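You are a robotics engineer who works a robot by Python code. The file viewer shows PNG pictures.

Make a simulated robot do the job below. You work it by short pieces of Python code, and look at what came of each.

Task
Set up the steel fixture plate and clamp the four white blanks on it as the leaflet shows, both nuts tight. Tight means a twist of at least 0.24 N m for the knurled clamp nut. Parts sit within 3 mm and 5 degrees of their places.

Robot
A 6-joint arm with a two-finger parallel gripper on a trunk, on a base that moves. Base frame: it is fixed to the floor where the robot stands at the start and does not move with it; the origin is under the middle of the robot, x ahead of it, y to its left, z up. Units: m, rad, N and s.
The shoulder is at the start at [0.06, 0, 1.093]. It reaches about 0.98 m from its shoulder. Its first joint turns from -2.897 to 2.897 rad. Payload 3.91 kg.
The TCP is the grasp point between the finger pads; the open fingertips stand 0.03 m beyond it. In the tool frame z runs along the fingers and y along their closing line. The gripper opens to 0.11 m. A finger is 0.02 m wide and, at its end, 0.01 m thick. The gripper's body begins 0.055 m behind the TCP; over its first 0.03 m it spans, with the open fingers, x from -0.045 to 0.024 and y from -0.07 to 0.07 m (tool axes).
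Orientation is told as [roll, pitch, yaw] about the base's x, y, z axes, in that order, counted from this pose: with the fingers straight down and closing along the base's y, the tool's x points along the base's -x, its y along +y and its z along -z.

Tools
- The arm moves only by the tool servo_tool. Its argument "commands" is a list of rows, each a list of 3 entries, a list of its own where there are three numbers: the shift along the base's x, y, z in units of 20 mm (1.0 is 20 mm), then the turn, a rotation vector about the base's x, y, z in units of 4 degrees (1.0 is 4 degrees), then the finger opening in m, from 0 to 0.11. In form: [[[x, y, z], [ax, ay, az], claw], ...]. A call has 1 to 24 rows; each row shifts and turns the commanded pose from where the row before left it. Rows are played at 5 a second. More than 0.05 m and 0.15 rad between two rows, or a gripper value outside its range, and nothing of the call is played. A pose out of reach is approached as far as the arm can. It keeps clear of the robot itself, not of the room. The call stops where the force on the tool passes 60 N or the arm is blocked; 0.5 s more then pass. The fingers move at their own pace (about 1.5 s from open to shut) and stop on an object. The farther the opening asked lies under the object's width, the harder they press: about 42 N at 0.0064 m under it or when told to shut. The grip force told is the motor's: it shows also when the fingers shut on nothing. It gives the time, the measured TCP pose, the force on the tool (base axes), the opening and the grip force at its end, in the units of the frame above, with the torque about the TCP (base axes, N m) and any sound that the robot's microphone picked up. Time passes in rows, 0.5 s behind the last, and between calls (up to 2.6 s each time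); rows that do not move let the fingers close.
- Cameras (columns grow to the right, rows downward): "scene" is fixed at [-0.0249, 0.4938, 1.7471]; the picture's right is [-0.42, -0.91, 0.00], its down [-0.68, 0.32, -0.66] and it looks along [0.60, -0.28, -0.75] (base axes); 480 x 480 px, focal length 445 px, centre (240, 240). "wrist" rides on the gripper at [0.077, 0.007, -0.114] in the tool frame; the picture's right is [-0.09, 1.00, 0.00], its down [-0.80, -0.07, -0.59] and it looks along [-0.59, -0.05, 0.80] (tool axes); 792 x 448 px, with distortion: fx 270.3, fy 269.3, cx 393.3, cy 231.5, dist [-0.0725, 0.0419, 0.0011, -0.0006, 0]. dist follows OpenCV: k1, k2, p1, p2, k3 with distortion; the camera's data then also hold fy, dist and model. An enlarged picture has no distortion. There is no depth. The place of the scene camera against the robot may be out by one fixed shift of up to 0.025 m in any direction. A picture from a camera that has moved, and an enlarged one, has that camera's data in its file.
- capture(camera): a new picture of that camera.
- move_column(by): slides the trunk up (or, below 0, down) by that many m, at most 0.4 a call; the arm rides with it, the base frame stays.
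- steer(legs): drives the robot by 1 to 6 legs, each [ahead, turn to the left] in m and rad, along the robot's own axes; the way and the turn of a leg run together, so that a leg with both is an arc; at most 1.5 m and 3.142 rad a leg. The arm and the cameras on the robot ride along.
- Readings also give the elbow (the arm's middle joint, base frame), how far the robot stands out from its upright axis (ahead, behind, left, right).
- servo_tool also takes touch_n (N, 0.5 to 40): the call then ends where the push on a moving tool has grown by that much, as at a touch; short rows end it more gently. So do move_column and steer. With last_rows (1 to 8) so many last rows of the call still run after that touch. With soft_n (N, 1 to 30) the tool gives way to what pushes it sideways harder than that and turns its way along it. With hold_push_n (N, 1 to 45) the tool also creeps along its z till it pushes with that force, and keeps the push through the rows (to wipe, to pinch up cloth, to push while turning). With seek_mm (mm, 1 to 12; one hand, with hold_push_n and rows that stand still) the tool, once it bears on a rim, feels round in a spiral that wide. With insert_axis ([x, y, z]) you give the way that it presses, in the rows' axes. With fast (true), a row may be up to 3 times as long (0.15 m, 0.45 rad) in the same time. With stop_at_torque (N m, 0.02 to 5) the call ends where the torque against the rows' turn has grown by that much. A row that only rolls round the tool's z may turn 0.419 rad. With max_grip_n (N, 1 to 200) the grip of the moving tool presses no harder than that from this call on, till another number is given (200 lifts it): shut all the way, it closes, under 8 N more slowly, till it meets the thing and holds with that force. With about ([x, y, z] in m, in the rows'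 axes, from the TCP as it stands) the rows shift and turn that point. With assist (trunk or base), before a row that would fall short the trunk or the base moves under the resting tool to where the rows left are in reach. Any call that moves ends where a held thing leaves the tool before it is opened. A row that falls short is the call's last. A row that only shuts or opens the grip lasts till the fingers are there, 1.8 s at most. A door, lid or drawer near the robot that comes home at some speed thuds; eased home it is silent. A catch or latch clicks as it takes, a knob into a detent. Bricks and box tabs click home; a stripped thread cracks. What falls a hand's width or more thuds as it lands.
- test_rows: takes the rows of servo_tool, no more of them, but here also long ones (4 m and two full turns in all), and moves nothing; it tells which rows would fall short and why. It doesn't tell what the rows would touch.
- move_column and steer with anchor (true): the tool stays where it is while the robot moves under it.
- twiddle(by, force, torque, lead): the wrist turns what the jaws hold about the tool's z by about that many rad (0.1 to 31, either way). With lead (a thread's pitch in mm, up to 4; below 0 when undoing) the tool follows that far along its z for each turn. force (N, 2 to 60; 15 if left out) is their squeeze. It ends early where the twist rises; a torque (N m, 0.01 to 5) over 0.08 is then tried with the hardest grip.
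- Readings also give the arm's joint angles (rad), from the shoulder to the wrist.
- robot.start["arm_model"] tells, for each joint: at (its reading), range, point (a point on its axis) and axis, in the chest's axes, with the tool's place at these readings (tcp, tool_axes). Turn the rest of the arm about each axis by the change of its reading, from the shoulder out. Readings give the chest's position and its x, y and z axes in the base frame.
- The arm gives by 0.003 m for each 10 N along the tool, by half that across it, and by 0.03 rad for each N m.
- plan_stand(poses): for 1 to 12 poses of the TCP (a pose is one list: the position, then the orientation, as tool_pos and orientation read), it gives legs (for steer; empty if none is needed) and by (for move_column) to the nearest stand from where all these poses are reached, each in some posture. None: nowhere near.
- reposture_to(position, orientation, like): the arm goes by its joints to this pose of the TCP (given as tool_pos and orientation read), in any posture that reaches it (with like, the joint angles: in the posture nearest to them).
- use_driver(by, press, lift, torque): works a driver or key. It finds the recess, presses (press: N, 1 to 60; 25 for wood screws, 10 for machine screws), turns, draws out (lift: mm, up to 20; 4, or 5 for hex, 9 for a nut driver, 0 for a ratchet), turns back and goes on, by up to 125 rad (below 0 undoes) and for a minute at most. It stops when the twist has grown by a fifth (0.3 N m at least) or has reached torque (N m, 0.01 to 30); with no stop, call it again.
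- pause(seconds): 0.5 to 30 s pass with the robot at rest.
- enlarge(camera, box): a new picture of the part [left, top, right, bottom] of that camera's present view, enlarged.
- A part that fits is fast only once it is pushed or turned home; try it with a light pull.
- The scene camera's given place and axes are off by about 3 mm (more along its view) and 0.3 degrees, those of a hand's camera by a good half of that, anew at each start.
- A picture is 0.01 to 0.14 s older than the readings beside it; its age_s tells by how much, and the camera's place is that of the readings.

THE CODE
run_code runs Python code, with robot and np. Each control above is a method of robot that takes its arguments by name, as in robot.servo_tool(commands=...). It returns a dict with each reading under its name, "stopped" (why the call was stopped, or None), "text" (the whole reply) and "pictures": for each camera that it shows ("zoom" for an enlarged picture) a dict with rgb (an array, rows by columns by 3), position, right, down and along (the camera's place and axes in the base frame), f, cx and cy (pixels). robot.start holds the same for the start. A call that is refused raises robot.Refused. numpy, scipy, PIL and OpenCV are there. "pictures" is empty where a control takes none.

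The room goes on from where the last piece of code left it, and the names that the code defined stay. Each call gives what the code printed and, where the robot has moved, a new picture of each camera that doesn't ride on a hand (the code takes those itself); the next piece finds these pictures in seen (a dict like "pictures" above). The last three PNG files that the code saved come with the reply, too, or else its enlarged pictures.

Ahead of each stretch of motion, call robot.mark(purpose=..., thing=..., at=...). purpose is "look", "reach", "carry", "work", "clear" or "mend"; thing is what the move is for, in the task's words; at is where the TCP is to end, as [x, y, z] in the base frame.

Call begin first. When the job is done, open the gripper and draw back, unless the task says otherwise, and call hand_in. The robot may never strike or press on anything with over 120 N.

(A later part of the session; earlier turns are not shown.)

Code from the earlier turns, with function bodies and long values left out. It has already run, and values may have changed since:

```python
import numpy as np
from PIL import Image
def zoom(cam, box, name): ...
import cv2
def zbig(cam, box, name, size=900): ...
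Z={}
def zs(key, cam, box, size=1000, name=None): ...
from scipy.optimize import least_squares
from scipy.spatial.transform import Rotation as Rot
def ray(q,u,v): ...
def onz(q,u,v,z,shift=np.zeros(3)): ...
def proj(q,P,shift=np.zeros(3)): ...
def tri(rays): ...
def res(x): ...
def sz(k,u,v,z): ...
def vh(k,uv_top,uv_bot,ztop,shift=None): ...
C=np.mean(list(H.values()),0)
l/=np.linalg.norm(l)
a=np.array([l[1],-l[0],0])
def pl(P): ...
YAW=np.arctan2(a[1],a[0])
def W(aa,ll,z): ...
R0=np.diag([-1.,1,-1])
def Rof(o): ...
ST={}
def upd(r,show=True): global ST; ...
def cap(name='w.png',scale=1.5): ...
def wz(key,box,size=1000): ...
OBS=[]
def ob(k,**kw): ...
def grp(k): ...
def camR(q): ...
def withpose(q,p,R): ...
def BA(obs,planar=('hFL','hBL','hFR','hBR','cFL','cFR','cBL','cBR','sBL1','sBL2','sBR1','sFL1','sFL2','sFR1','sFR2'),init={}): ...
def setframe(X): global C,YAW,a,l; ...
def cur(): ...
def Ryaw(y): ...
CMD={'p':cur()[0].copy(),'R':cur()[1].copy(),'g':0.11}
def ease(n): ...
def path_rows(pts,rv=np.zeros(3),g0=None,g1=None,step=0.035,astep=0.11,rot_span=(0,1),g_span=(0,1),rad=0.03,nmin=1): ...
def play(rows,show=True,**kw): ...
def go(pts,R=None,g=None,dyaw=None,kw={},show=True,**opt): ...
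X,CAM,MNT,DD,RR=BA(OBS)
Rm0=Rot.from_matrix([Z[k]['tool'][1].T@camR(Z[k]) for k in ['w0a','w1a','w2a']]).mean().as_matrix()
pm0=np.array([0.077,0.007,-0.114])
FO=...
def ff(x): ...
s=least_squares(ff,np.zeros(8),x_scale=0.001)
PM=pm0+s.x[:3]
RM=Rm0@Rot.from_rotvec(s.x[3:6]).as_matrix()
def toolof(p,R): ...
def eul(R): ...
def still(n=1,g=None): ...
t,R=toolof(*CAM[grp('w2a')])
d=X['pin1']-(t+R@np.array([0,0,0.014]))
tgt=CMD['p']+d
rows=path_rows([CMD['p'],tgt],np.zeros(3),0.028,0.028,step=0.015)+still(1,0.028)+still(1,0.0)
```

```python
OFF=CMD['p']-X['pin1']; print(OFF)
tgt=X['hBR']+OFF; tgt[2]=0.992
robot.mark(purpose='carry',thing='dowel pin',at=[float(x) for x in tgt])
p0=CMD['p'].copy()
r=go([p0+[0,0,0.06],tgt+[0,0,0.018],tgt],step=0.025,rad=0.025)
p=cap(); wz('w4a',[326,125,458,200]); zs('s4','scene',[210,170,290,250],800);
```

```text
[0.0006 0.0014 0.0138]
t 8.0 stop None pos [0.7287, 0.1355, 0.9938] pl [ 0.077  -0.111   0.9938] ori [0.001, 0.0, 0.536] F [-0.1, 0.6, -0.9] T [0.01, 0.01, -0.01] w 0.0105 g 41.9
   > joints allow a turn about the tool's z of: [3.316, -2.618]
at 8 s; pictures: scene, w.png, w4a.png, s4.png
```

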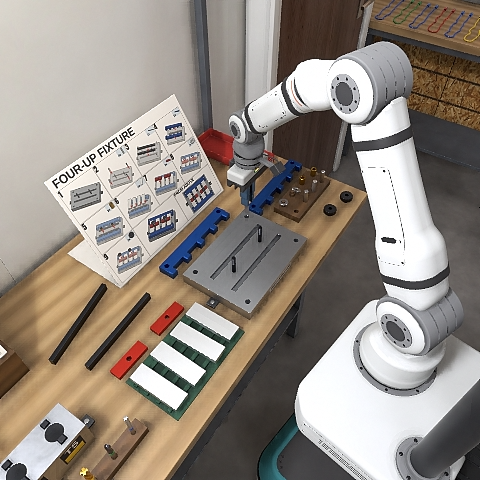

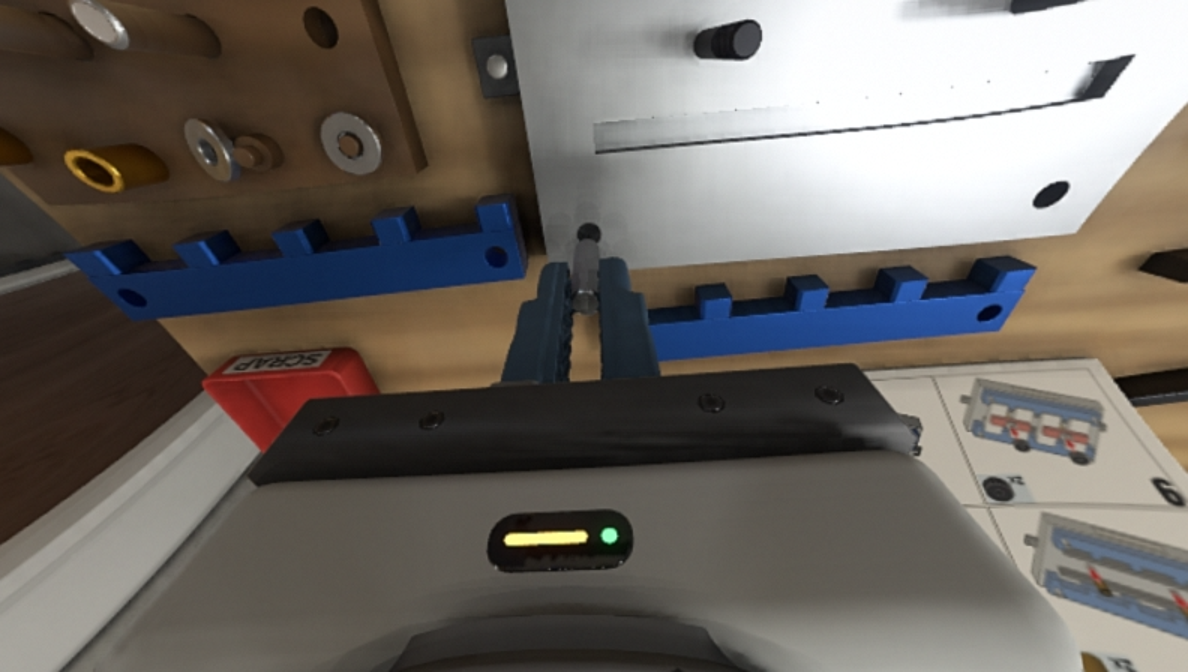

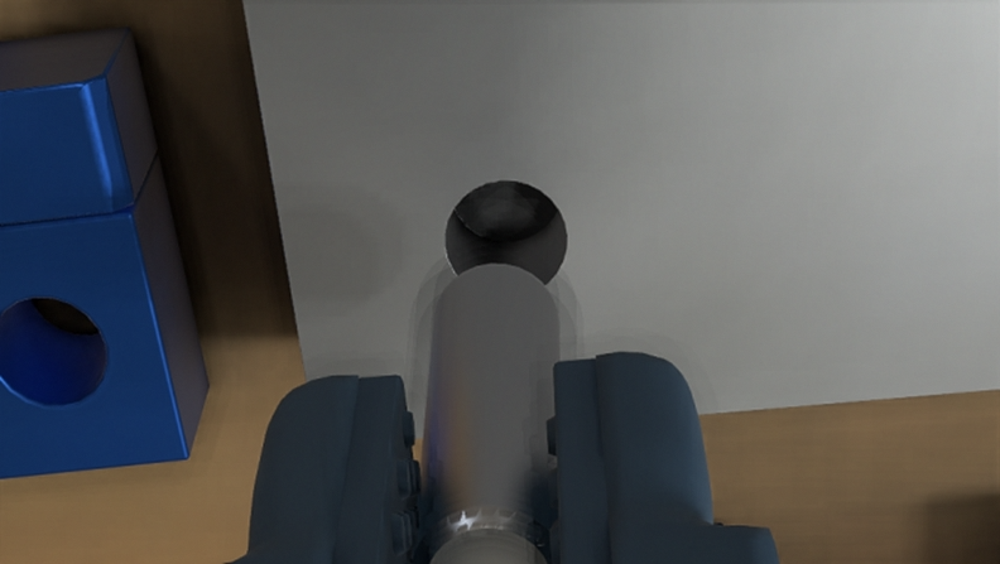

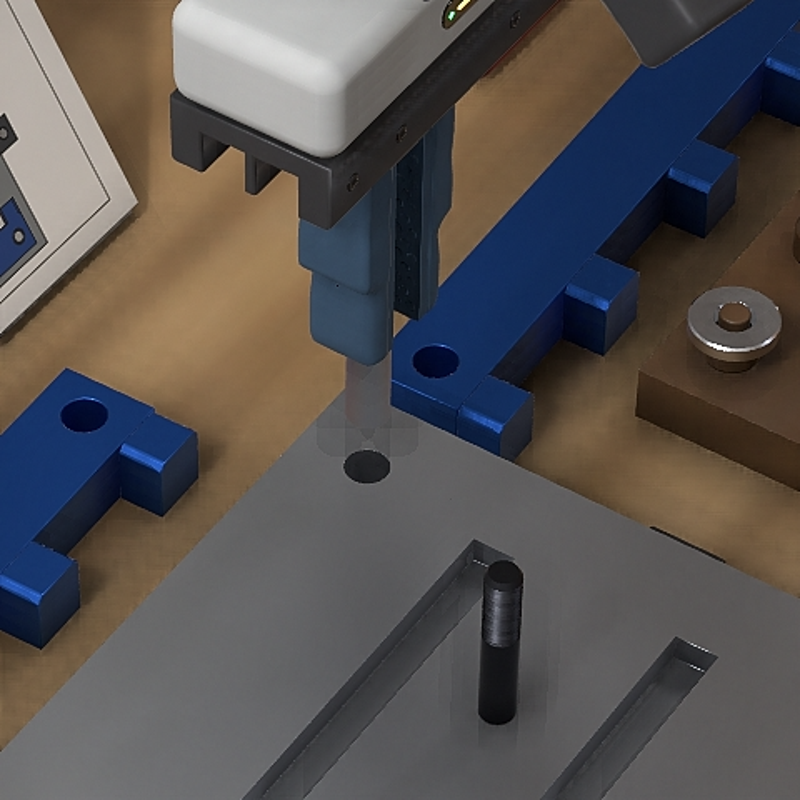

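```python
from scipy import ndimage as ndi
ZP=float(C[2]); HA,HL=0.07515,0.11168
def Wp(P):
    P=np.atleast_2d(P); return np.c_[C[:2]+P[:,:1]*a[:2]+P[:,1:2]*l[:2],P[:,2]]
def seg(A,B,n=None,trim=0.0015,ds=0.003):
    A=np.array(A,float);B=np.array(B,float);L=np.linalg.norm(B-A);u=(B-A)/L
    n=n or max(3,int(L/ds)); t=np.linspace(trim,L-trim,n)
    return A+t[:,None]*u,np.repeat(u[None],n,0)
def circ(c,r,n=36,a0=0,a1=2*np.pi):
    t=a0+(np.arange(n)+0.5)/n*(a1-a0)
    return np.array(c)+r*np.c_[np.cos(t),np.sin(t),0*t],np.c_[-np.sin(t),np.cos(t),0*t]
def cat(L): return np.vstack([x[0] for x in L]),np.vstack([x[1] for x in L])
def rect(c,ha,hl,z,th=0,**k):
    Rz=np.array([[np.cos(th),-np.sin(th)],[np.sin(th),np.cos(th)]])
    K=[np.r_[np.array(c[:2])+Rz@[sa*ha,sl*hl],z] for sa,sl in((1,1),(-1,1),(-1,-1),(1,-1))]
    return cat([seg(K[i],K[(i+1)%4],**k) for i in range(4)])
def toW(PT): P,T=PT; return Wp(P),np.c_[T[:,:1]*a[:2]+T[:,1:2]*l[:2],T[:,2]]
def prep(q):
    if 'sm' not in q: q['sm']=ndi.gaussian_filter(q['rgb'].astype(np.float32),(0.9,0.9,0))
    return q['sm']
def measure(q,P,T,srch,thr=3.0,mask=None):
    im=prep(q);h,w=im.shape[:2]
    uv=proj(q,P);t=proj(q,P+T*1e-4)-uv;t/=np.linalg.norm(t,axis=1)[:,None];n=np.c_[-t[:,1],t[:,0]]
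    m=srch+4
    ok=(uv[:,0]>m)&(uv[:,0]<w-m)&(uv[:,1]>m)&(uv[:,1]<h-m)&((P-q['position'])@q['along']>0.02)
    if mask is not None: ok&=mask
    s=np.arange(-srch-1,srch+1.01,0.5); idx=np.where(ok)[0]
    if len(idx)==0: return idx,np.zeros((0,2)),np.zeros((0,2))
    prof=0
    for o in (-1.5,0,1.5):
        pts=uv[idx,None]+s[None,:,None]*n[idx,None]+o*t[idx,None]-0.5
        prof=prof+np.stack([ndi.map_coordinates(im[...,c],[pts[...,1],pts[...,0]],order=1) for c in range(3)],-1)/3
    g=np.linalg.norm(prof[:,2:]-prof[:,:-2],axis=-1)/np.sqrt(3); ss=s[1:-1]
    k=np.argmax(g*np.exp(-0.5*(ss/(srch*1.2))**2),1); good=(k>0)&(k<len(ss)-1); k=np.clip(k,1,len(ss)-2); i=np.arange(len(k))
    g0,g1,g2=g[i,k-1],g[i,k],g[i,k+1]; good&=(g1>thr)&(g1>=g0)&(g1>=g2)
    off=ss[k]+0.5*np.clip(0.5*(g0-g2)/np.minimum(g0-2*g1+g2,-1e-6),-1,1)
    return idx[good],(uv[idx]+off[:,None]*n[idx])[good],n[idx][good]
def tiles(cam='wrist'):
    out=[]
    for y0 in (0,120):
        for x0 in (0,264,528):
            out.append(dict(robot.enlarge(camera=cam,box=[x0,y0,x0+264,y0+149])['pictures']['zoom']))
    return out
def hand_ok(P,pose,w):
    """False where the hand hides the point (rough)."""
    t,R=toolof(*pose); Q=(P-t)@R; d=Q-PM; ok=np.ones(len(P),bool)
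    for s in np.linspace(0.2,0.99,60):
        Y=PM+s*d; ay=np.abs(Y[:,1])
        ok&=~((np.abs(Y[:,0])<0.0115)&(ay>w/2-0.001)&(ay<w/2+np.where(Y[:,2]>0.012,0.013,0.018))&(Y[:,2]<0.031))
        ok&=~((Y[:,0]<0.026)&(Y[:,0]>-0.046)&(ay<0.075)&(Y[:,2]<-0.053))
    return ok
def given(q):
    R=camR(q); return np.array(q['position'])+R@MNT[:3],R@Rot.from_rotvec(MNT[3:]).as_matrix()
def pnp(T_,model,w=None,extra=None,sp=0.001,sr=0.002,verbose=True):
    P,T=model; p0,R0_=given(T_[0]); x=np.zeros(6); w=ST['gripper_width'] if w is None else w
    pose=lambda x:(p0+x[:3],Rot.from_rotvec(x[3:]).as_matrix()@R0_)
    mask=hand_ok(P,pose(x),w)
    for q in T_: prep(q)
    for srch in (12,6,3,2):
        M=[measure(withpose(q,*pose(x)),P,T,srch,mask=mask) for q in T_]
        def f(x):
            ps=pose(x)
            r=[((proj(withpose(q,*ps),P[i])-uv)*n).sum(1) for q,(i,uv,n) in zip(T_,M) if len(i)]
            return np.concatenate(r)
        sc=srch/6
        def ff(x):
            r=f(x)/sc; return np.r_[np.sign(r)*np.sqrt(np.log1p(r*r))*0.5,x[:3]/sp,x[3:]/sr]
        x=least_squares(ff,x,x_scale=1e-3).x
    r=f(x)
    if verbose: print('pnp n',len(r),'med',np.median(np.abs(r)).round(2),'d',x*1000)
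    return pose(x)
def overlay(q,pose,Ps,name,size=1000,col=(0,255,0)):
    qq=withpose(q,*pose) if pose is not None else q
    h,w=q['rgb'].shape[:2]; s=size/w
    im=cv2.resize(q['rgb'],(size,int(round(h*s))),interpolation=cv2.INTER_CUBIC)
    for j,P in enumerate(Ps if isinstance(Ps,list) else [Ps]):
        c=[(0,255,0),(255,0,255),(255,255,0),(0,255,255)][j%4]
        for u,v in proj(qq,P)*s-0.5:
            if abs(u)<5000 and abs(v)<5000: cv2.circle(im,(int(u*16),int(v*16)),16,c,-1,cv2.LINE_AA,4)
    Image.fromarray(im).save(name); return im
RH=0.0057
def plate_model(holes=True,slots=True):
    L=[rect((0,0),0.0964,0.1345,ZP)]
    if slots: L+=[rect((s*0.03085,0),0.0063,0.1052,ZP) for s in(1,-1)]
    if holes: L+=[circ((sa*HA,sl*HL,ZP),RH,24) for sa in(1,-1) for sl in (1,-1)]
    return toW(cat(L))
T4=tiles(); PM4=pnp(T4,plate_model())
ims=[overlay(q,PM4,plate_model()[0],'o.png',792) for q in T4]
Image.fromarray(np.vstack([np.hstack(ims[1:3]),np.hstack(ims[4:6])])).save('o.png')
t,R=toolof(*PM4); print(t,eul(R),CMD['p'],'hole in tool',R.T@(Wp([HA,-HL,ZP])[0]-t))
overlay(Z['w4a'],PM4,plate_model()[0],'o2.png');
```

```text
pnp n 298 med 0.06 d [ 0.0026 -0.5181  0.476   0.2005 -0.1081  0.279 ]
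[0.7281 0.1331 0.993 ] [-0.0003  0.0019  0.5355] [0.7281 0.1355 0.992 ] hole in tool [-0.0001  0.0012  0.0821]
at 8 s; pictures: o.png, o2.png
```

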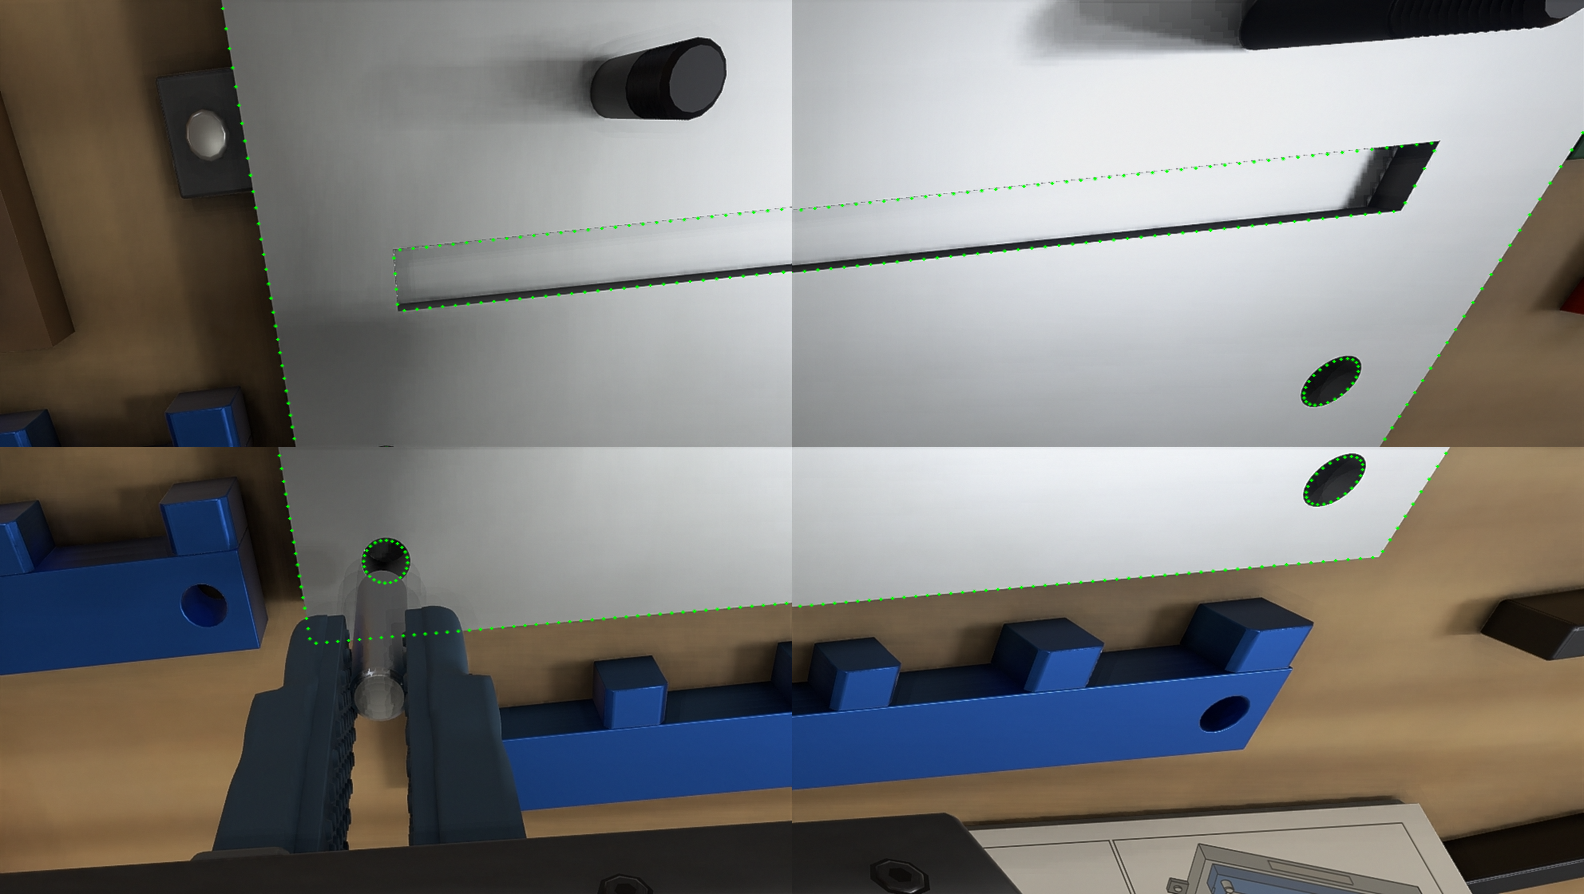

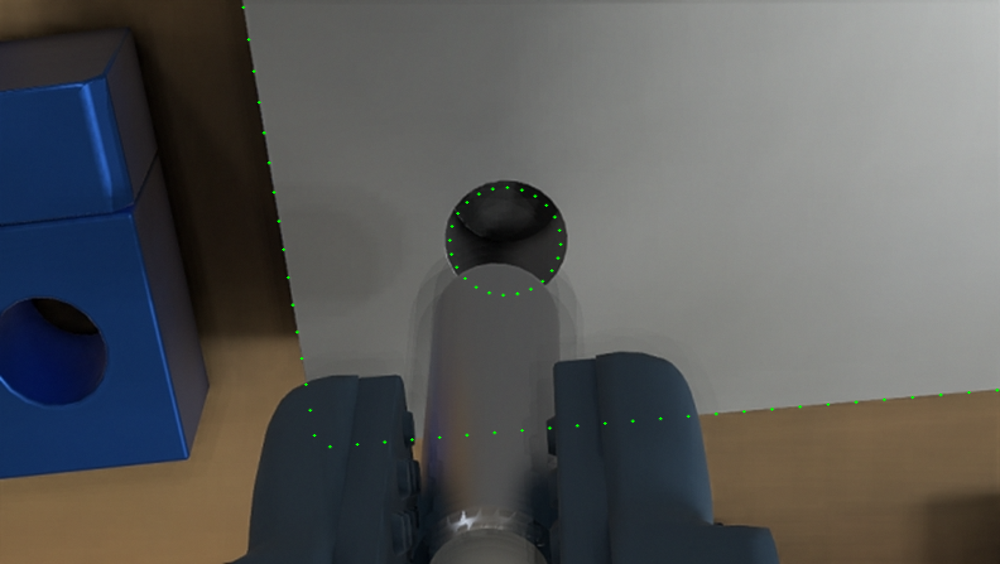

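```python
RH=0.00625
def intool(q): return withpose(q,PM,RM)
def on_tool_z(q,u,v,z): return onz(intool(q),u,v,z)
for z in (0.013,0.014,0.015): print('top',on_tool_z(Z['w3a'],487.5,398,z))
for z in (0.058,0.061,0.064,0.067):
    A=on_tool_z(Z['w4a'],433,320,z);B=on_tool_z(Z['w4a'],560,318,z);Tt=on_tool_z(Z['w4a'],497,263,z); print(z,(A+B)/2,np.linalg.norm(A-B),Tt)
L=[circ((0,0.0,z),0.00575,40)[0] for z in (0.015,0.062)]
overlay(Z['w4a'],(PM,RM),L,'o.png'); overlay(Z['w3a'],(PM,RM),L,'o2.png')
SC=CAM['scene']
t,R=toolof(*PM4)
im=overlay(Z['s4'],SC,[t+x@R.T for x in L]+[plate_model()[0]],'o3.png');
```

```text
top [ 0.0002 -0.      0.013 ]
top [-0.0004 -0.0001  0.014 ]
top [-0.001  -0.0002  0.015 ]
0.058 [0.0019 0.0006 0.058 ] 0.01174584403271316 [0.0073 0.0011 0.058 ]
0.061 [0.0007 0.0004 0.061 ] 0.011948693297484027 [0.0061 0.001  0.061 ]
0.064 [-0.0006  0.0003  0.064 ] 0.012151542562254895 [0.0049 0.0008 0.064 ]
0.067 [-0.0019  0.0002  0.067 ] 0.012354391827025763 [0.0037 0.0007 0.067 ]
at 8 s; pictures: o.png, o2.png, o3.png
```

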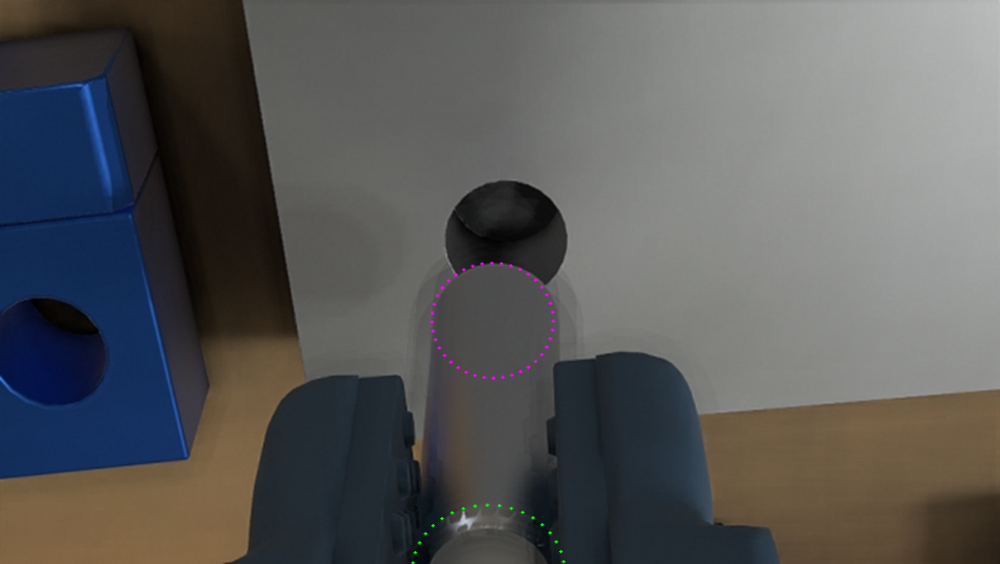

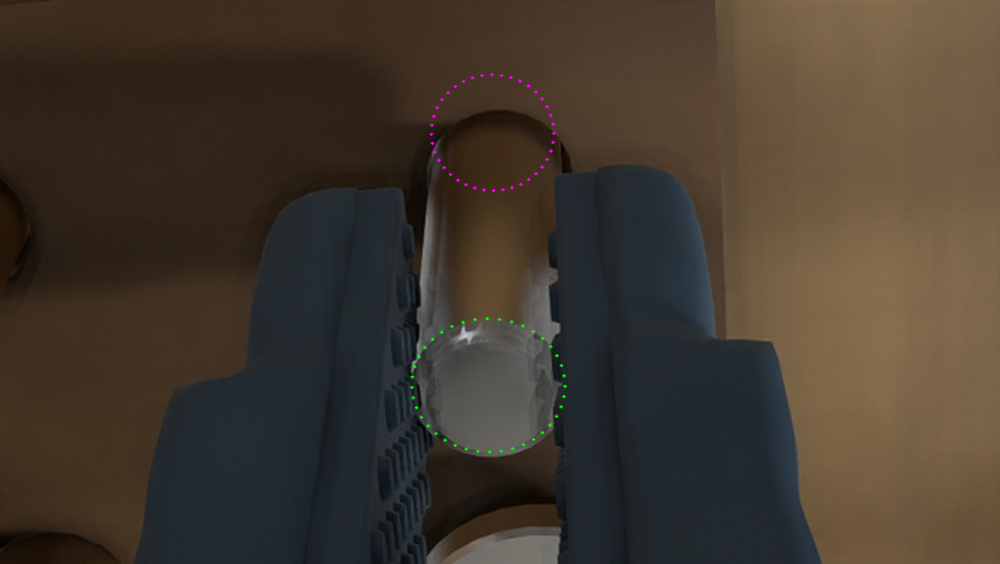

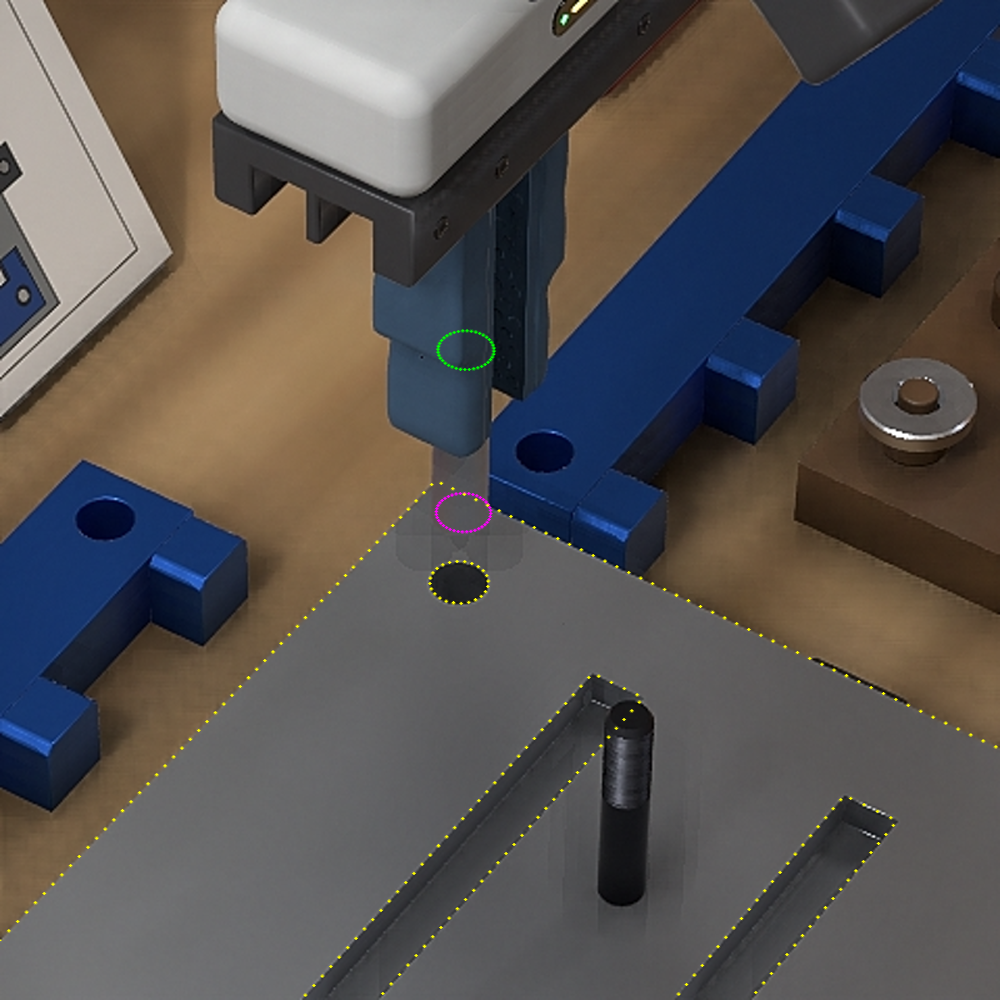

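```python
def play(rows,show=True,**kw):
    for i in range(0,len(rows),24):
        ch=rows[i:i+24]
        r=robot.servo_tool(commands=ch,**kw); upd(r,show)
        for row in ch:
            CMD['p']=CMD['p']+np.array(row[0])*0.02; CMD['R']=Rot.from_rotvec(np.array(row[1])*np.radians(4)).as_matrix()@CMD['R']; CMD['g']=row[2]
        if r['stopped'] or 'hold_push_n' in kw or 'soft_n' in kw:
            CMD['p']=np.array(r['tool_pos'],float)-[0,0,0.0]
            if r['stopped']: break
    return r
def row(d,g=None,rv=(0,0,0)): return [[float(x)/0.02 for x in d],[float(x)/np.radians(4) for x in rv],CMD['g'] if g is None else g]
t,R=toolof(*PM4); tip=t+R@np.array([-0.0004,0.0004,0.064]); hole=Wp([HA,-HL,ZP])[0]; d=hole-tip; print(d)
robot.mark(purpose='carry',thing='dowel pin',at=[float(x) for x in CMD['p']+d-[0,0,0.02]])
rows=[row([d[0],d[1],-0.005])]+[row([0,0,-0.005]) for _ in range(8)]
r=play(rows,touch_n=10)
T5=tiles(); PM5=pnp(T5,plate_model()); t,R=toolof(*PM5); print(t,eul(R),'hole in tool',R.T@(hole-t))
wz('w5a',[326,125,458,200]);
```

```text
[-0.0007  0.0005 -0.0181]
t 10.3 stop stopped in row 9: the force on the tool changed by as much as was asked; the commanded pose now lies on the row's line, as far along as the tool got pos [0.7283, 0.137, 0.9601] pl [ 0.0774 -0.1095  0.9601] ori [0.001, -0.002, 0.536] F [-0.5, 1.9, 1.5] T [0.13, -0.02, 0.01] w 0.0105 g 41.8
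   > joints allow a turn about the tool's z of: [3.316, -2.618]
   > stopped in row 9: the force on the tool changed by as much as was asked; the commanded pose now lies on the row's line, as far along as the tool got
pnp n 265 med 0.12 d [-0.4643  0.3624 -0.4289 -1.4226  0.4307 -1.0471]
[0.7269 0.1331 0.959 ] [ 0.     -0.0001  0.5361] hole in tool [-0.0009  0.0005  0.0482]
at 10 s; pictures: scene, w5a.png
```

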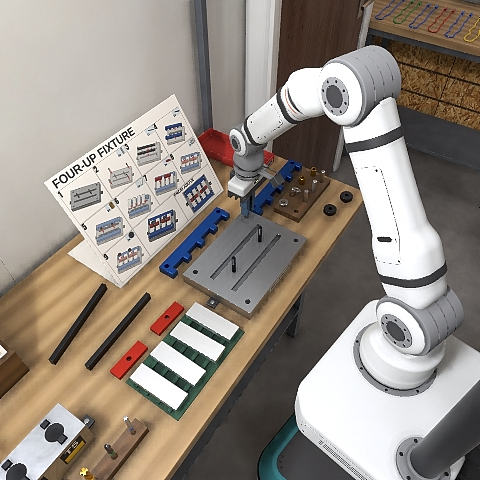

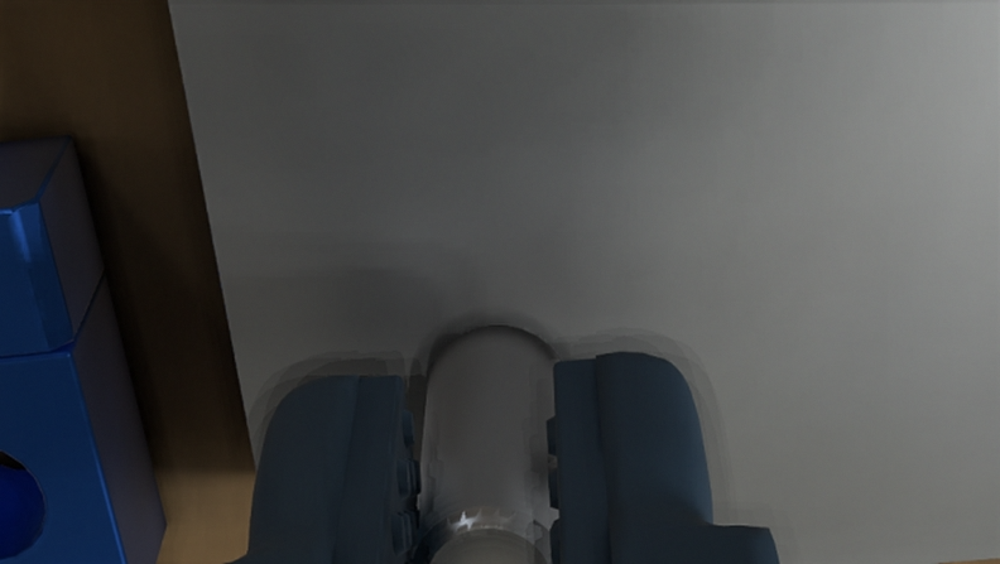

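```python
q=withpose(Z['w4a'],*PM4)
for dep in (0.014,0.016,0.018,0.02): print(dep,proj(q,Wp([HA+RH,-HL,ZP-dep]))[0])
print('observed bottom edge v=241')
# slot depth, from the far end wall in the tile
overlay(T4[2],PM4,[toW(rect((0.03085,0),0.0063,0.1052,ZP-dd))[0] for dd in (0.006,0.008,0.010)],'o.png',1400);
```

```text
0.014 [510.9481 250.0089]
0.016 [510.9438 243.2867]
0.018 [510.9397 236.6617]
0.02 [510.9356 230.1319]
observed bottom edge v=241
at 10 s; pictures: o.png
```

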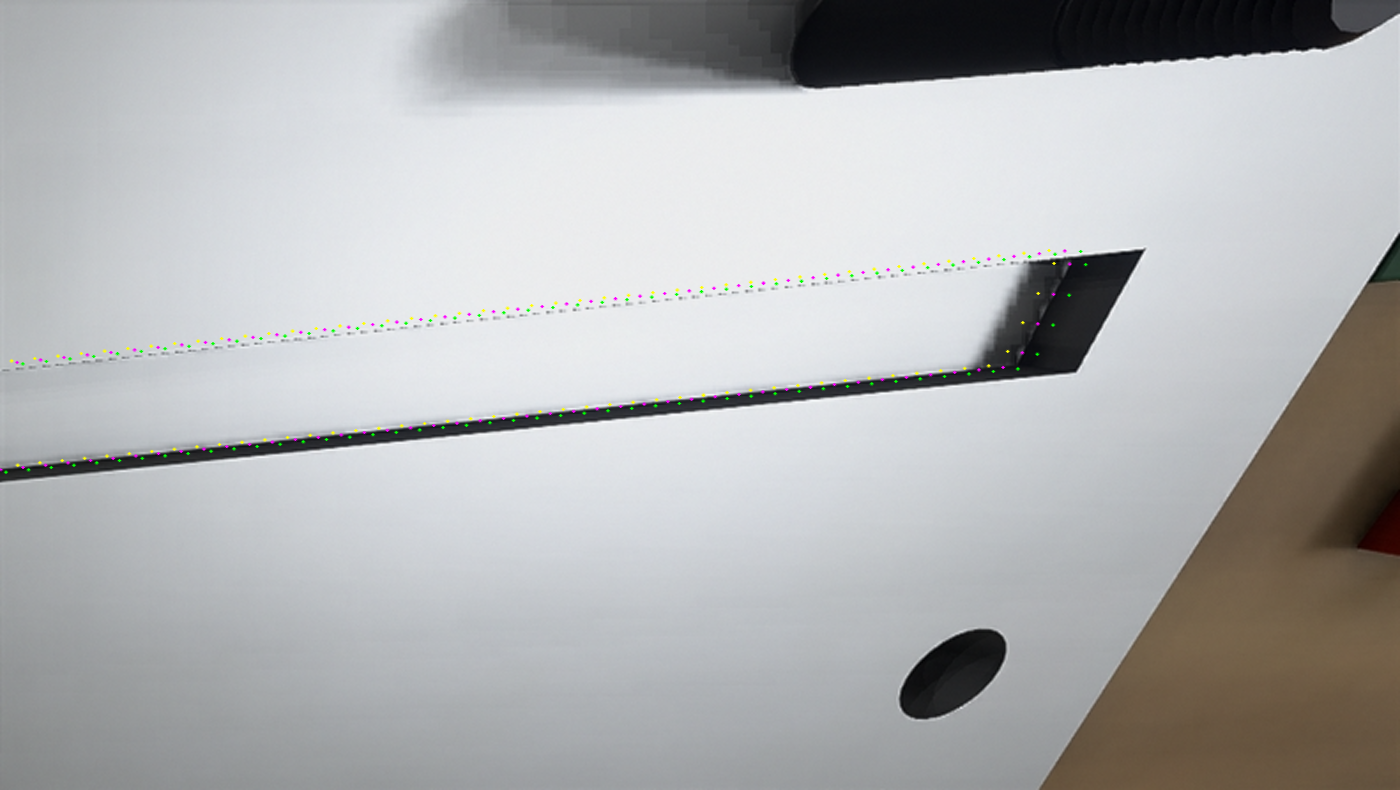

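```python
def sync(pose):
    t,R=toolof(*pose); CMD['p']=t.copy(); CMD['R']=R.copy(); return t,R
def mk(p,th,at): robot.mark(purpose=p,thing=th,at=[round(float(x),4) for x in at])
def up(z,p=None): q=(CMD['p'] if p is None else p).copy(); q[2]=z; return q
def rvto(R): return Rot.from_matrix(R@CMD['R'].T).as_rotvec()
sync(PM5)
def to_pin(n,zc=1.005):
    mk('clear','dowel pin',up(CMD['p'][2]+0.02))
    play(still(1,0.028),show=False)
    tgt=up(0.9366+0.014,X[n]); mk('reach','dowel pin',tgt)
    go([up(zc),up(zc,tgt),tgt],R=Ryaw(YAW),step=0.028,rad=0.022)
    T_=tiles(); ps=pnp(T_,plate_model()); t,R=toolof(*ps); print(t,eul(R),'pin in tool',R.T@(X[n]-t))
    q=wz('wp',[326,150,458,225]); overlay(q,ps,circ(up(0.9366-0.001,X[n]),0.00595,40)[0],'wp.png')
    return ps
PS=to_pin('pin2')
```

```text
t 13.5 stop None pos [0.7252, -0.0433, 0.9504] pl [-0.0181 -0.2625  0.9504] ori [0.001, 0.004, 0.546] F [0.4, 0.4, 0.5] T [0.0, 0.0, 0.03] w 0.0285 g 0.0
   > joints allow a turn about the tool's z of: [3.665, -2.269]
pnp n 197 med 0.24 d [-0.1827  1.0521  0.4908  1.9645 -0.6137 -0.3896]
[ 0.7246 -0.0458  0.9508] [-0.0005  0.0054  0.5445] pin in tool [-0.0004 -0.      0.0142]
at 13 s; pictures: scene, wp.png
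```

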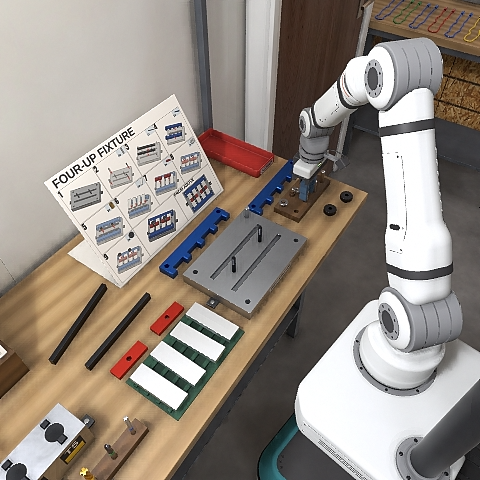

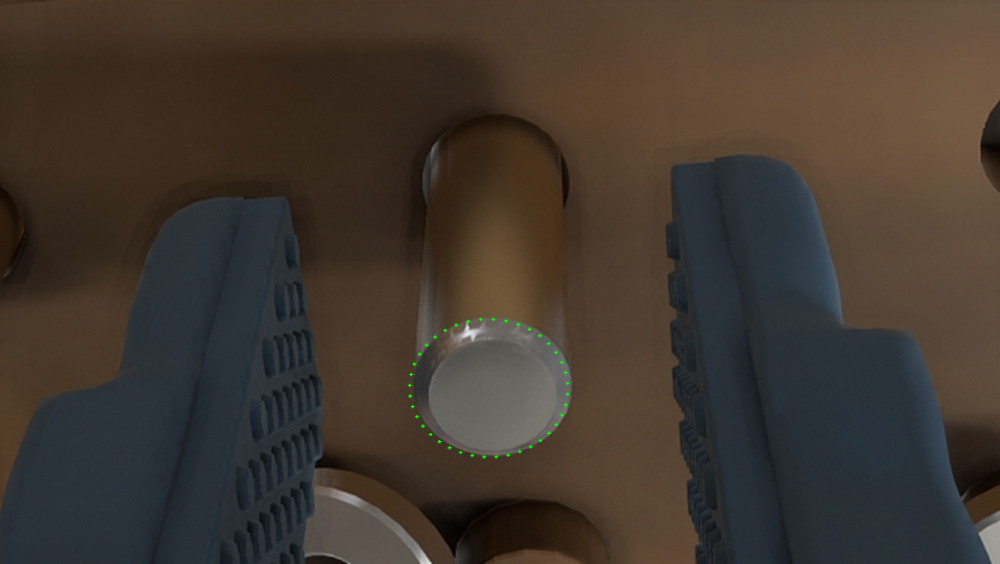

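```python
def carry_pin(PS,n,hole,zc=1.045,pin_uv=None):
    t,R=sync(PS)
    mk('reach','dowel pin',t)
    play(still(1,0.0))
    q=wz('wp',[326,150,458,225])
    off=R.T@(X[n]-t); print('off',off)
    tgt=up(ZP+0.064+0.010,hole)
    mk('carry','dowel pin',tgt)
    go([up(zc),up(zc,tgt),tgt],R=Ryaw(YAW),step=0.032,rad=0.035,rot_span=(0.2,0.9))
    T_=tiles(); ps=pnp(T_,plate_model()); t,R=toolof(*ps); print(t,eul(R),'hole in tool',R.T@(hole-t))
    q=wz('wh',[326,140,458,215]); overlay(q,ps,[plate_model()[0],t+cat([circ((-0.0004,0.0004,0.063),0.00595,40),circ((-0.0004,0.0,0.015),0.00595,40)])[0]@R.T],'wh.png')
    return ps
hole=Wp([HA,HL,ZP])[0]
PS=carry_pin(PS,'pin2',hole)
```

```text
t 14.2 stop None pos [0.7253, -0.0432, 0.9503] pl [-0.018  -0.2625  0.9503] ori [-0.001, 0.004, 0.546] F [0.0, -1.5, -0.4] T [-0.03, 0.02, 0.02] w 0.0103 g 41.9
   > mean force: [0.01, 0.17, 0.03]
   > joints allow a turn about the tool's z of: [3.665, -2.269]
off [-0.0004 -0.      0.0142]
t 18.1 stop None pos [0.6137, 0.3282, 0.9829] pl [0.0777 0.1134 0.9829] ori [0.001, -0.004, 0.546] F [-0.2, 0.0, -0.3] T [0.03, -0.03, -0.02] w 0.0103 g 42.4
   > joints allow a turn about the tool's z of: [2.793, -2.967]
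pnp n 357 med 0.11 d [ 0.9722 -0.8332 -0.5153 -0.5523  0.0614 -1.1105]
[0.6135 0.3252 0.9829] [-0.0002 -0.0008  0.543 ] hole in tool [0.0009 0.0008 0.0721]
at 18 s; pictures: scene, wp.png, wh.png
```

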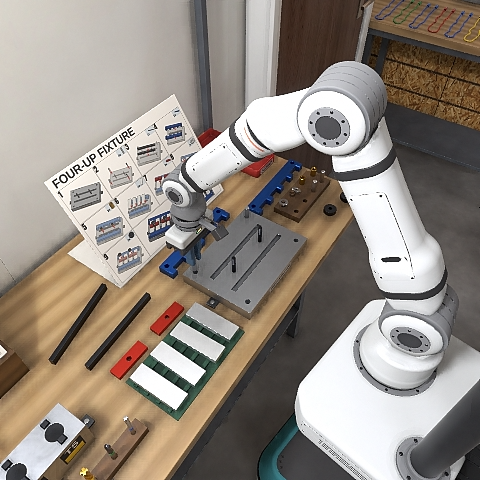

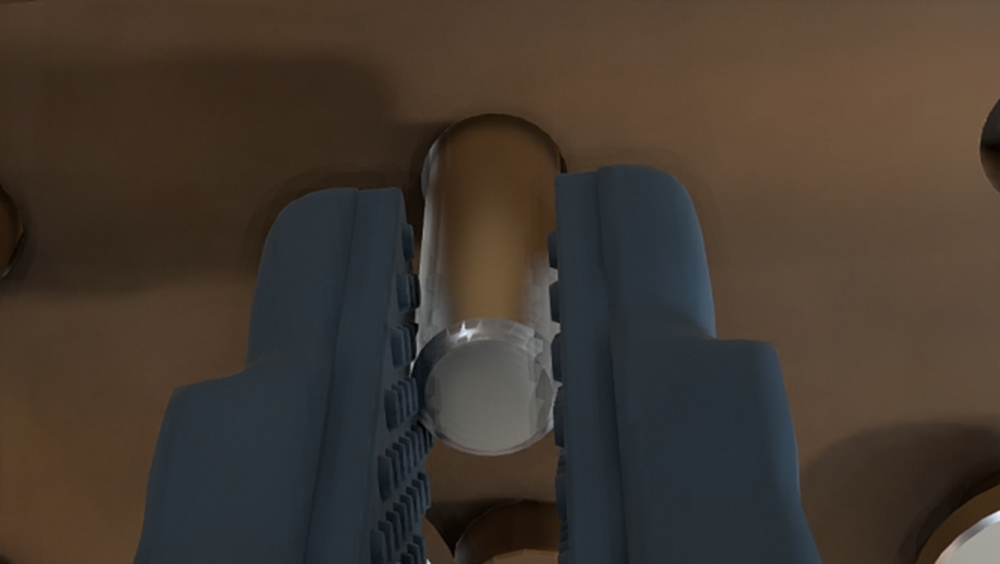

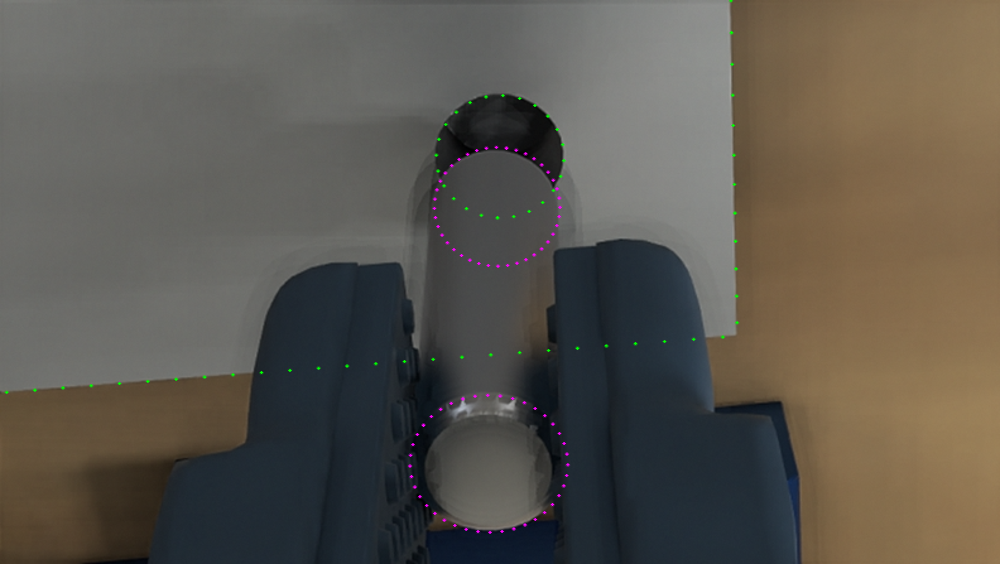

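```python
def insert_pin(PS,hole,tipxy=(-0.0005,0.0003)):
    t,R=sync(PS); tip=t+R@np.array([tipxy[0],tipxy[1],0.064]); d=hole-tip; print('d',d)
    mk('carry','dowel pin',t+d-[0,0,0.016])
    n=int(np.ceil((-d[2]+0.016+0.006)/0.004))
    r=play([row([d[0],d[1],-0.002])]+[row([0,0,-0.004]) for _ in range(n)],touch_n=10)
    T_=tiles(); ps=pnp(T_,plate_model()); t,R=sync(ps); h=R.T@(hole-t); print(t,eul(R),'hole in tool',h,'depth',0.064-h[2])
    return 0.064-h[2]
dep=insert_pin(PS,hole)
if dep>0.0148: PS=to_pin('pin3',zc=1.01)
```

```text
d [-0.0014 -0.0003 -0.0081]
t 20.5 stop stopped in row 9: the force on the tool changed by as much as was asked; the commanded pose now lies on the row's line, as far along as the tool got pos [0.6123, 0.3295, 0.9592] pl [0.0771 0.1152 0.9592] ori [0.001, -0.004, 0.546] F [0.6, 0.7, 1.9] T [-0.02, 0.06, 0.0] w 0.0103 g 41.9
   > joints allow a turn about the tool's z of: [2.793, -2.967]
   > stopped in row 9: the force on the tool changed by as much as was asked; the commanded pose now lies on the row's line, as far along as the tool got
pnp n 347 med 0.13 d [-0.0431 -1.2395  0.1483 -2.5305 -0.5789 -0.7821]
[0.6118 0.3249 0.9583] [ 0.0003 -0.0022  0.5434] hole in tool [-0.0007  0.0001  0.0475] depth 0.016484352996317987
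t 25.5 stop None pos [0.7505, -0.0862, 0.9492] pl [-0.0185 -0.3123  0.9492] ori [0.003, -0.002, 0.537] F [-0.5, -0.5, -0.7] T [0.03, 0.02, 0.03] w 0.0285 g 0.0
   > joints allow a turn about the tool's z of: [3.665, -2.094]
pnp n 113 med 0.07 d [-0.7401  0.7742  0.1496  0.5302 -0.0195  1.7723]
[ 0.7498 -0.0887  0.9493] [ 0.0025 -0.0008  0.5354] pin in tool [-0.0006  0.0002  0.0124]
at 26 s; pictures: scene, wp.png
```

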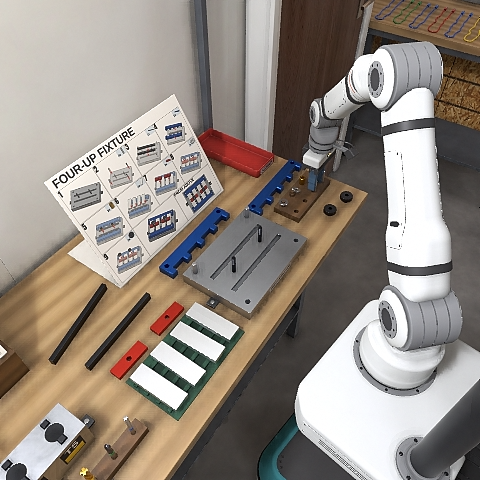

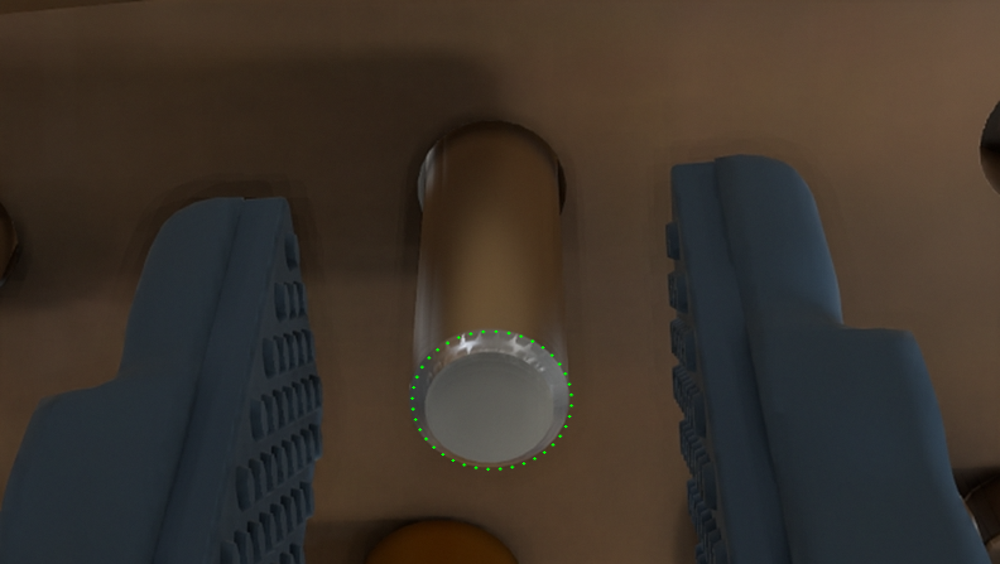

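```python
def carry_pin(PS,n,hole,zc=1.045):
    global TIP
    t,R=sync(PS)
    mk('reach','dowel pin',t)
    play(still(1,0.0),show=False); print('w',ST['gripper_width'],ST['force'])
    off=R.T@(up(0.9366,X[n])-t); TIP=np.array([off[0],0.0003,off[2]+0.05]); print('tip',TIP)
    tgt=up(ZP+TIP[2]+0.010,hole)
    mk('carry','dowel pin',tgt)
    go([up(zc),up(zc,tgt),tgt],R=Ryaw(YAW),step=0.032,rad=0.035,rot_span=(0.2,0.9))
    T_=tiles(); ps=pnp(T_,plate_model()); t,R=toolof(*ps); print(t,eul(R),'hole in tool',R.T@(hole-t))
    q=wz('wh',[326,140,458,215]); overlay(q,ps,[plate_model()[0],t+cat([circ(TIP-[0,0,0.001],0.00595,40),circ(TIP-[0,0.0003,0.049],0.00595,40)])[0]@R.T],'wh.png')
    return ps
def insert_pin(PS,hole):
    t,R=sync(PS); tip=t+R@TIP; d=hole-tip; print('d',d)
    mk('carry','dowel pin',t+d-[0,0,0.016])
    n=int(np.ceil((-d[2]+0.016+0.006)/0.004))
    r=play([row([d[0],d[1],-0.002])]+[row([0,0,-0.004]) for _ in range(n)],touch_n=10)
    T_=tiles(); ps=pnp(T_,plate_model()); t,R=sync(ps); h=R.T@(hole-t); print(t,eul(R),'hole in tool',h,'depth',TIP[2]-h[2])
    return TIP[2]-h[2]
hole=Wp([-HA,HL,ZP])[0]
PS=carry_pin(PS,'pin3',hole)
```

```text
w 0.0102 [0.6, 0.9, 1.1]
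tip [-0.0006  0.0003  0.0627]
t 30.4 stop None pos [0.4836, 0.2517, 0.9843] pl [-0.0732  0.1148  0.9843] ori [-0.003, -0.005, 0.546] F [0.0, -0.7, 0.0] T [-0.03, 0.01, -0.02] w 0.0102 g 41.6
   > joints allow a turn about the tool's z of: [2.793, -3.142]
pnp n 338 med 0.13 d [ 1.3266  0.0529  0.763  -1.8089 -1.4885 -0.5049]
[0.4838 0.2495 0.9831] [-0.0058 -0.0001  0.5427] hole in tool [ 0.001  -0.0007  0.0723]
at 30 s; pictures: scene, wh.png
```

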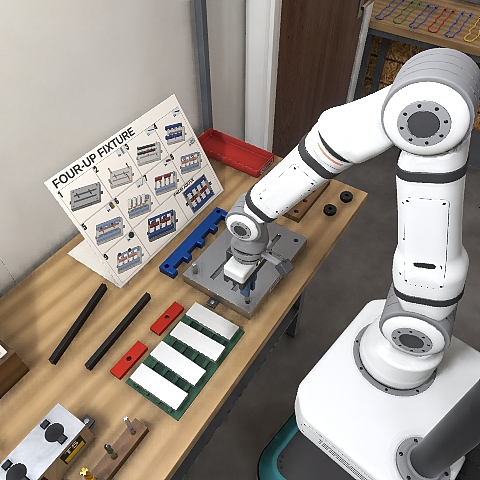

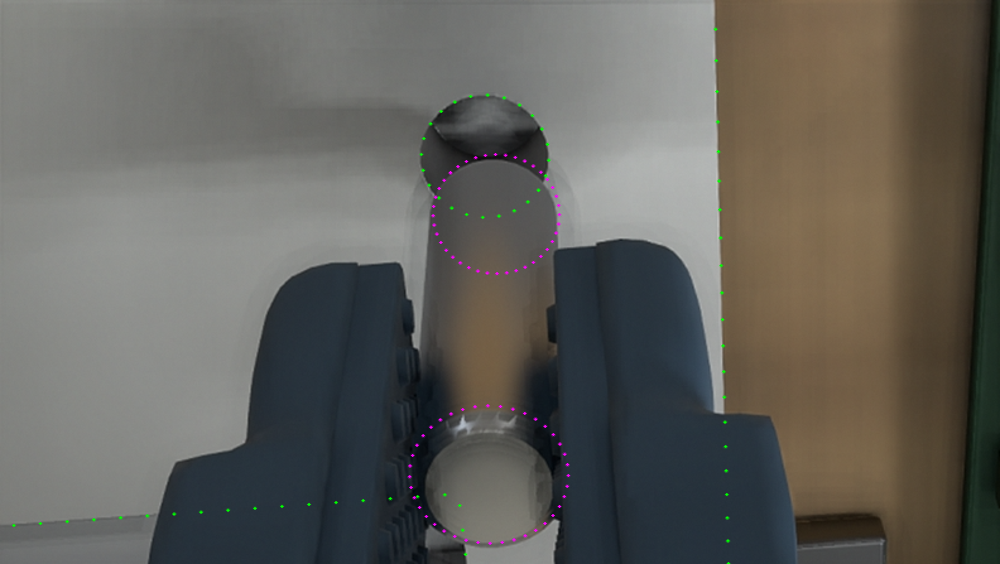

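```python
TIP[0]-=0.0002
dep=insert_pin(PS,hole)
if dep>0.0148: PS=to_pin('pin4',zc=1.01)
```

```text
d [-0.0009 -0.0018 -0.0096]
t 32.8 stop stopped in row 9: the force on the tool changed by as much as was asked; the commanded pose now lies on the row's line, as far along as the tool got pos [0.4821, 0.2495, 0.9574] pl [-0.0757  0.1137  0.9574] ori [0.002, -0.005, 0.547] F [0.8, 0.5, 0.9] T [0.03, 0.01, 0.03] w 0.0102 g 41.6
   > joints allow a turn about the tool's z of: [2.793, -3.142]
   > stopped in row 9: the force on the tool changed by as much as was asked; the commanded pose now lies on the row's line, as far along as the tool got
pnp n 255 med 0.14 d [ 1.1542  0.6013  1.298  -0.1543 -0.1316 -0.3482]
[0.4831 0.2472 0.9568] [-0.0004 -0.0031  0.5433] hole in tool [-0.0007  0.0005  0.0459] depth 0.016770584743878922
t 38.1 stop None pos [0.7746, -0.1277, 0.9504] pl [-0.0193 -0.3603  0.9504] ori [0.002, -0.005, 0.547] F [0.8, -0.4, 0.4] T [0.02, 0.0, 0.03] w 0.0283 g 0.1
   > joints allow a turn about the tool's z of: [3.84, -2.094]
pnp n 64 med 0.06 d [-0.4368  1.0295  0.579  -0.3058  0.7455 -0.2616]
[ 0.7729 -0.1296  0.9499] [ 0.002  -0.0031  0.5443] pin in tool [-0.0015 -0.002   0.0123]
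at 38 s; pictures: scene, wp.png
```

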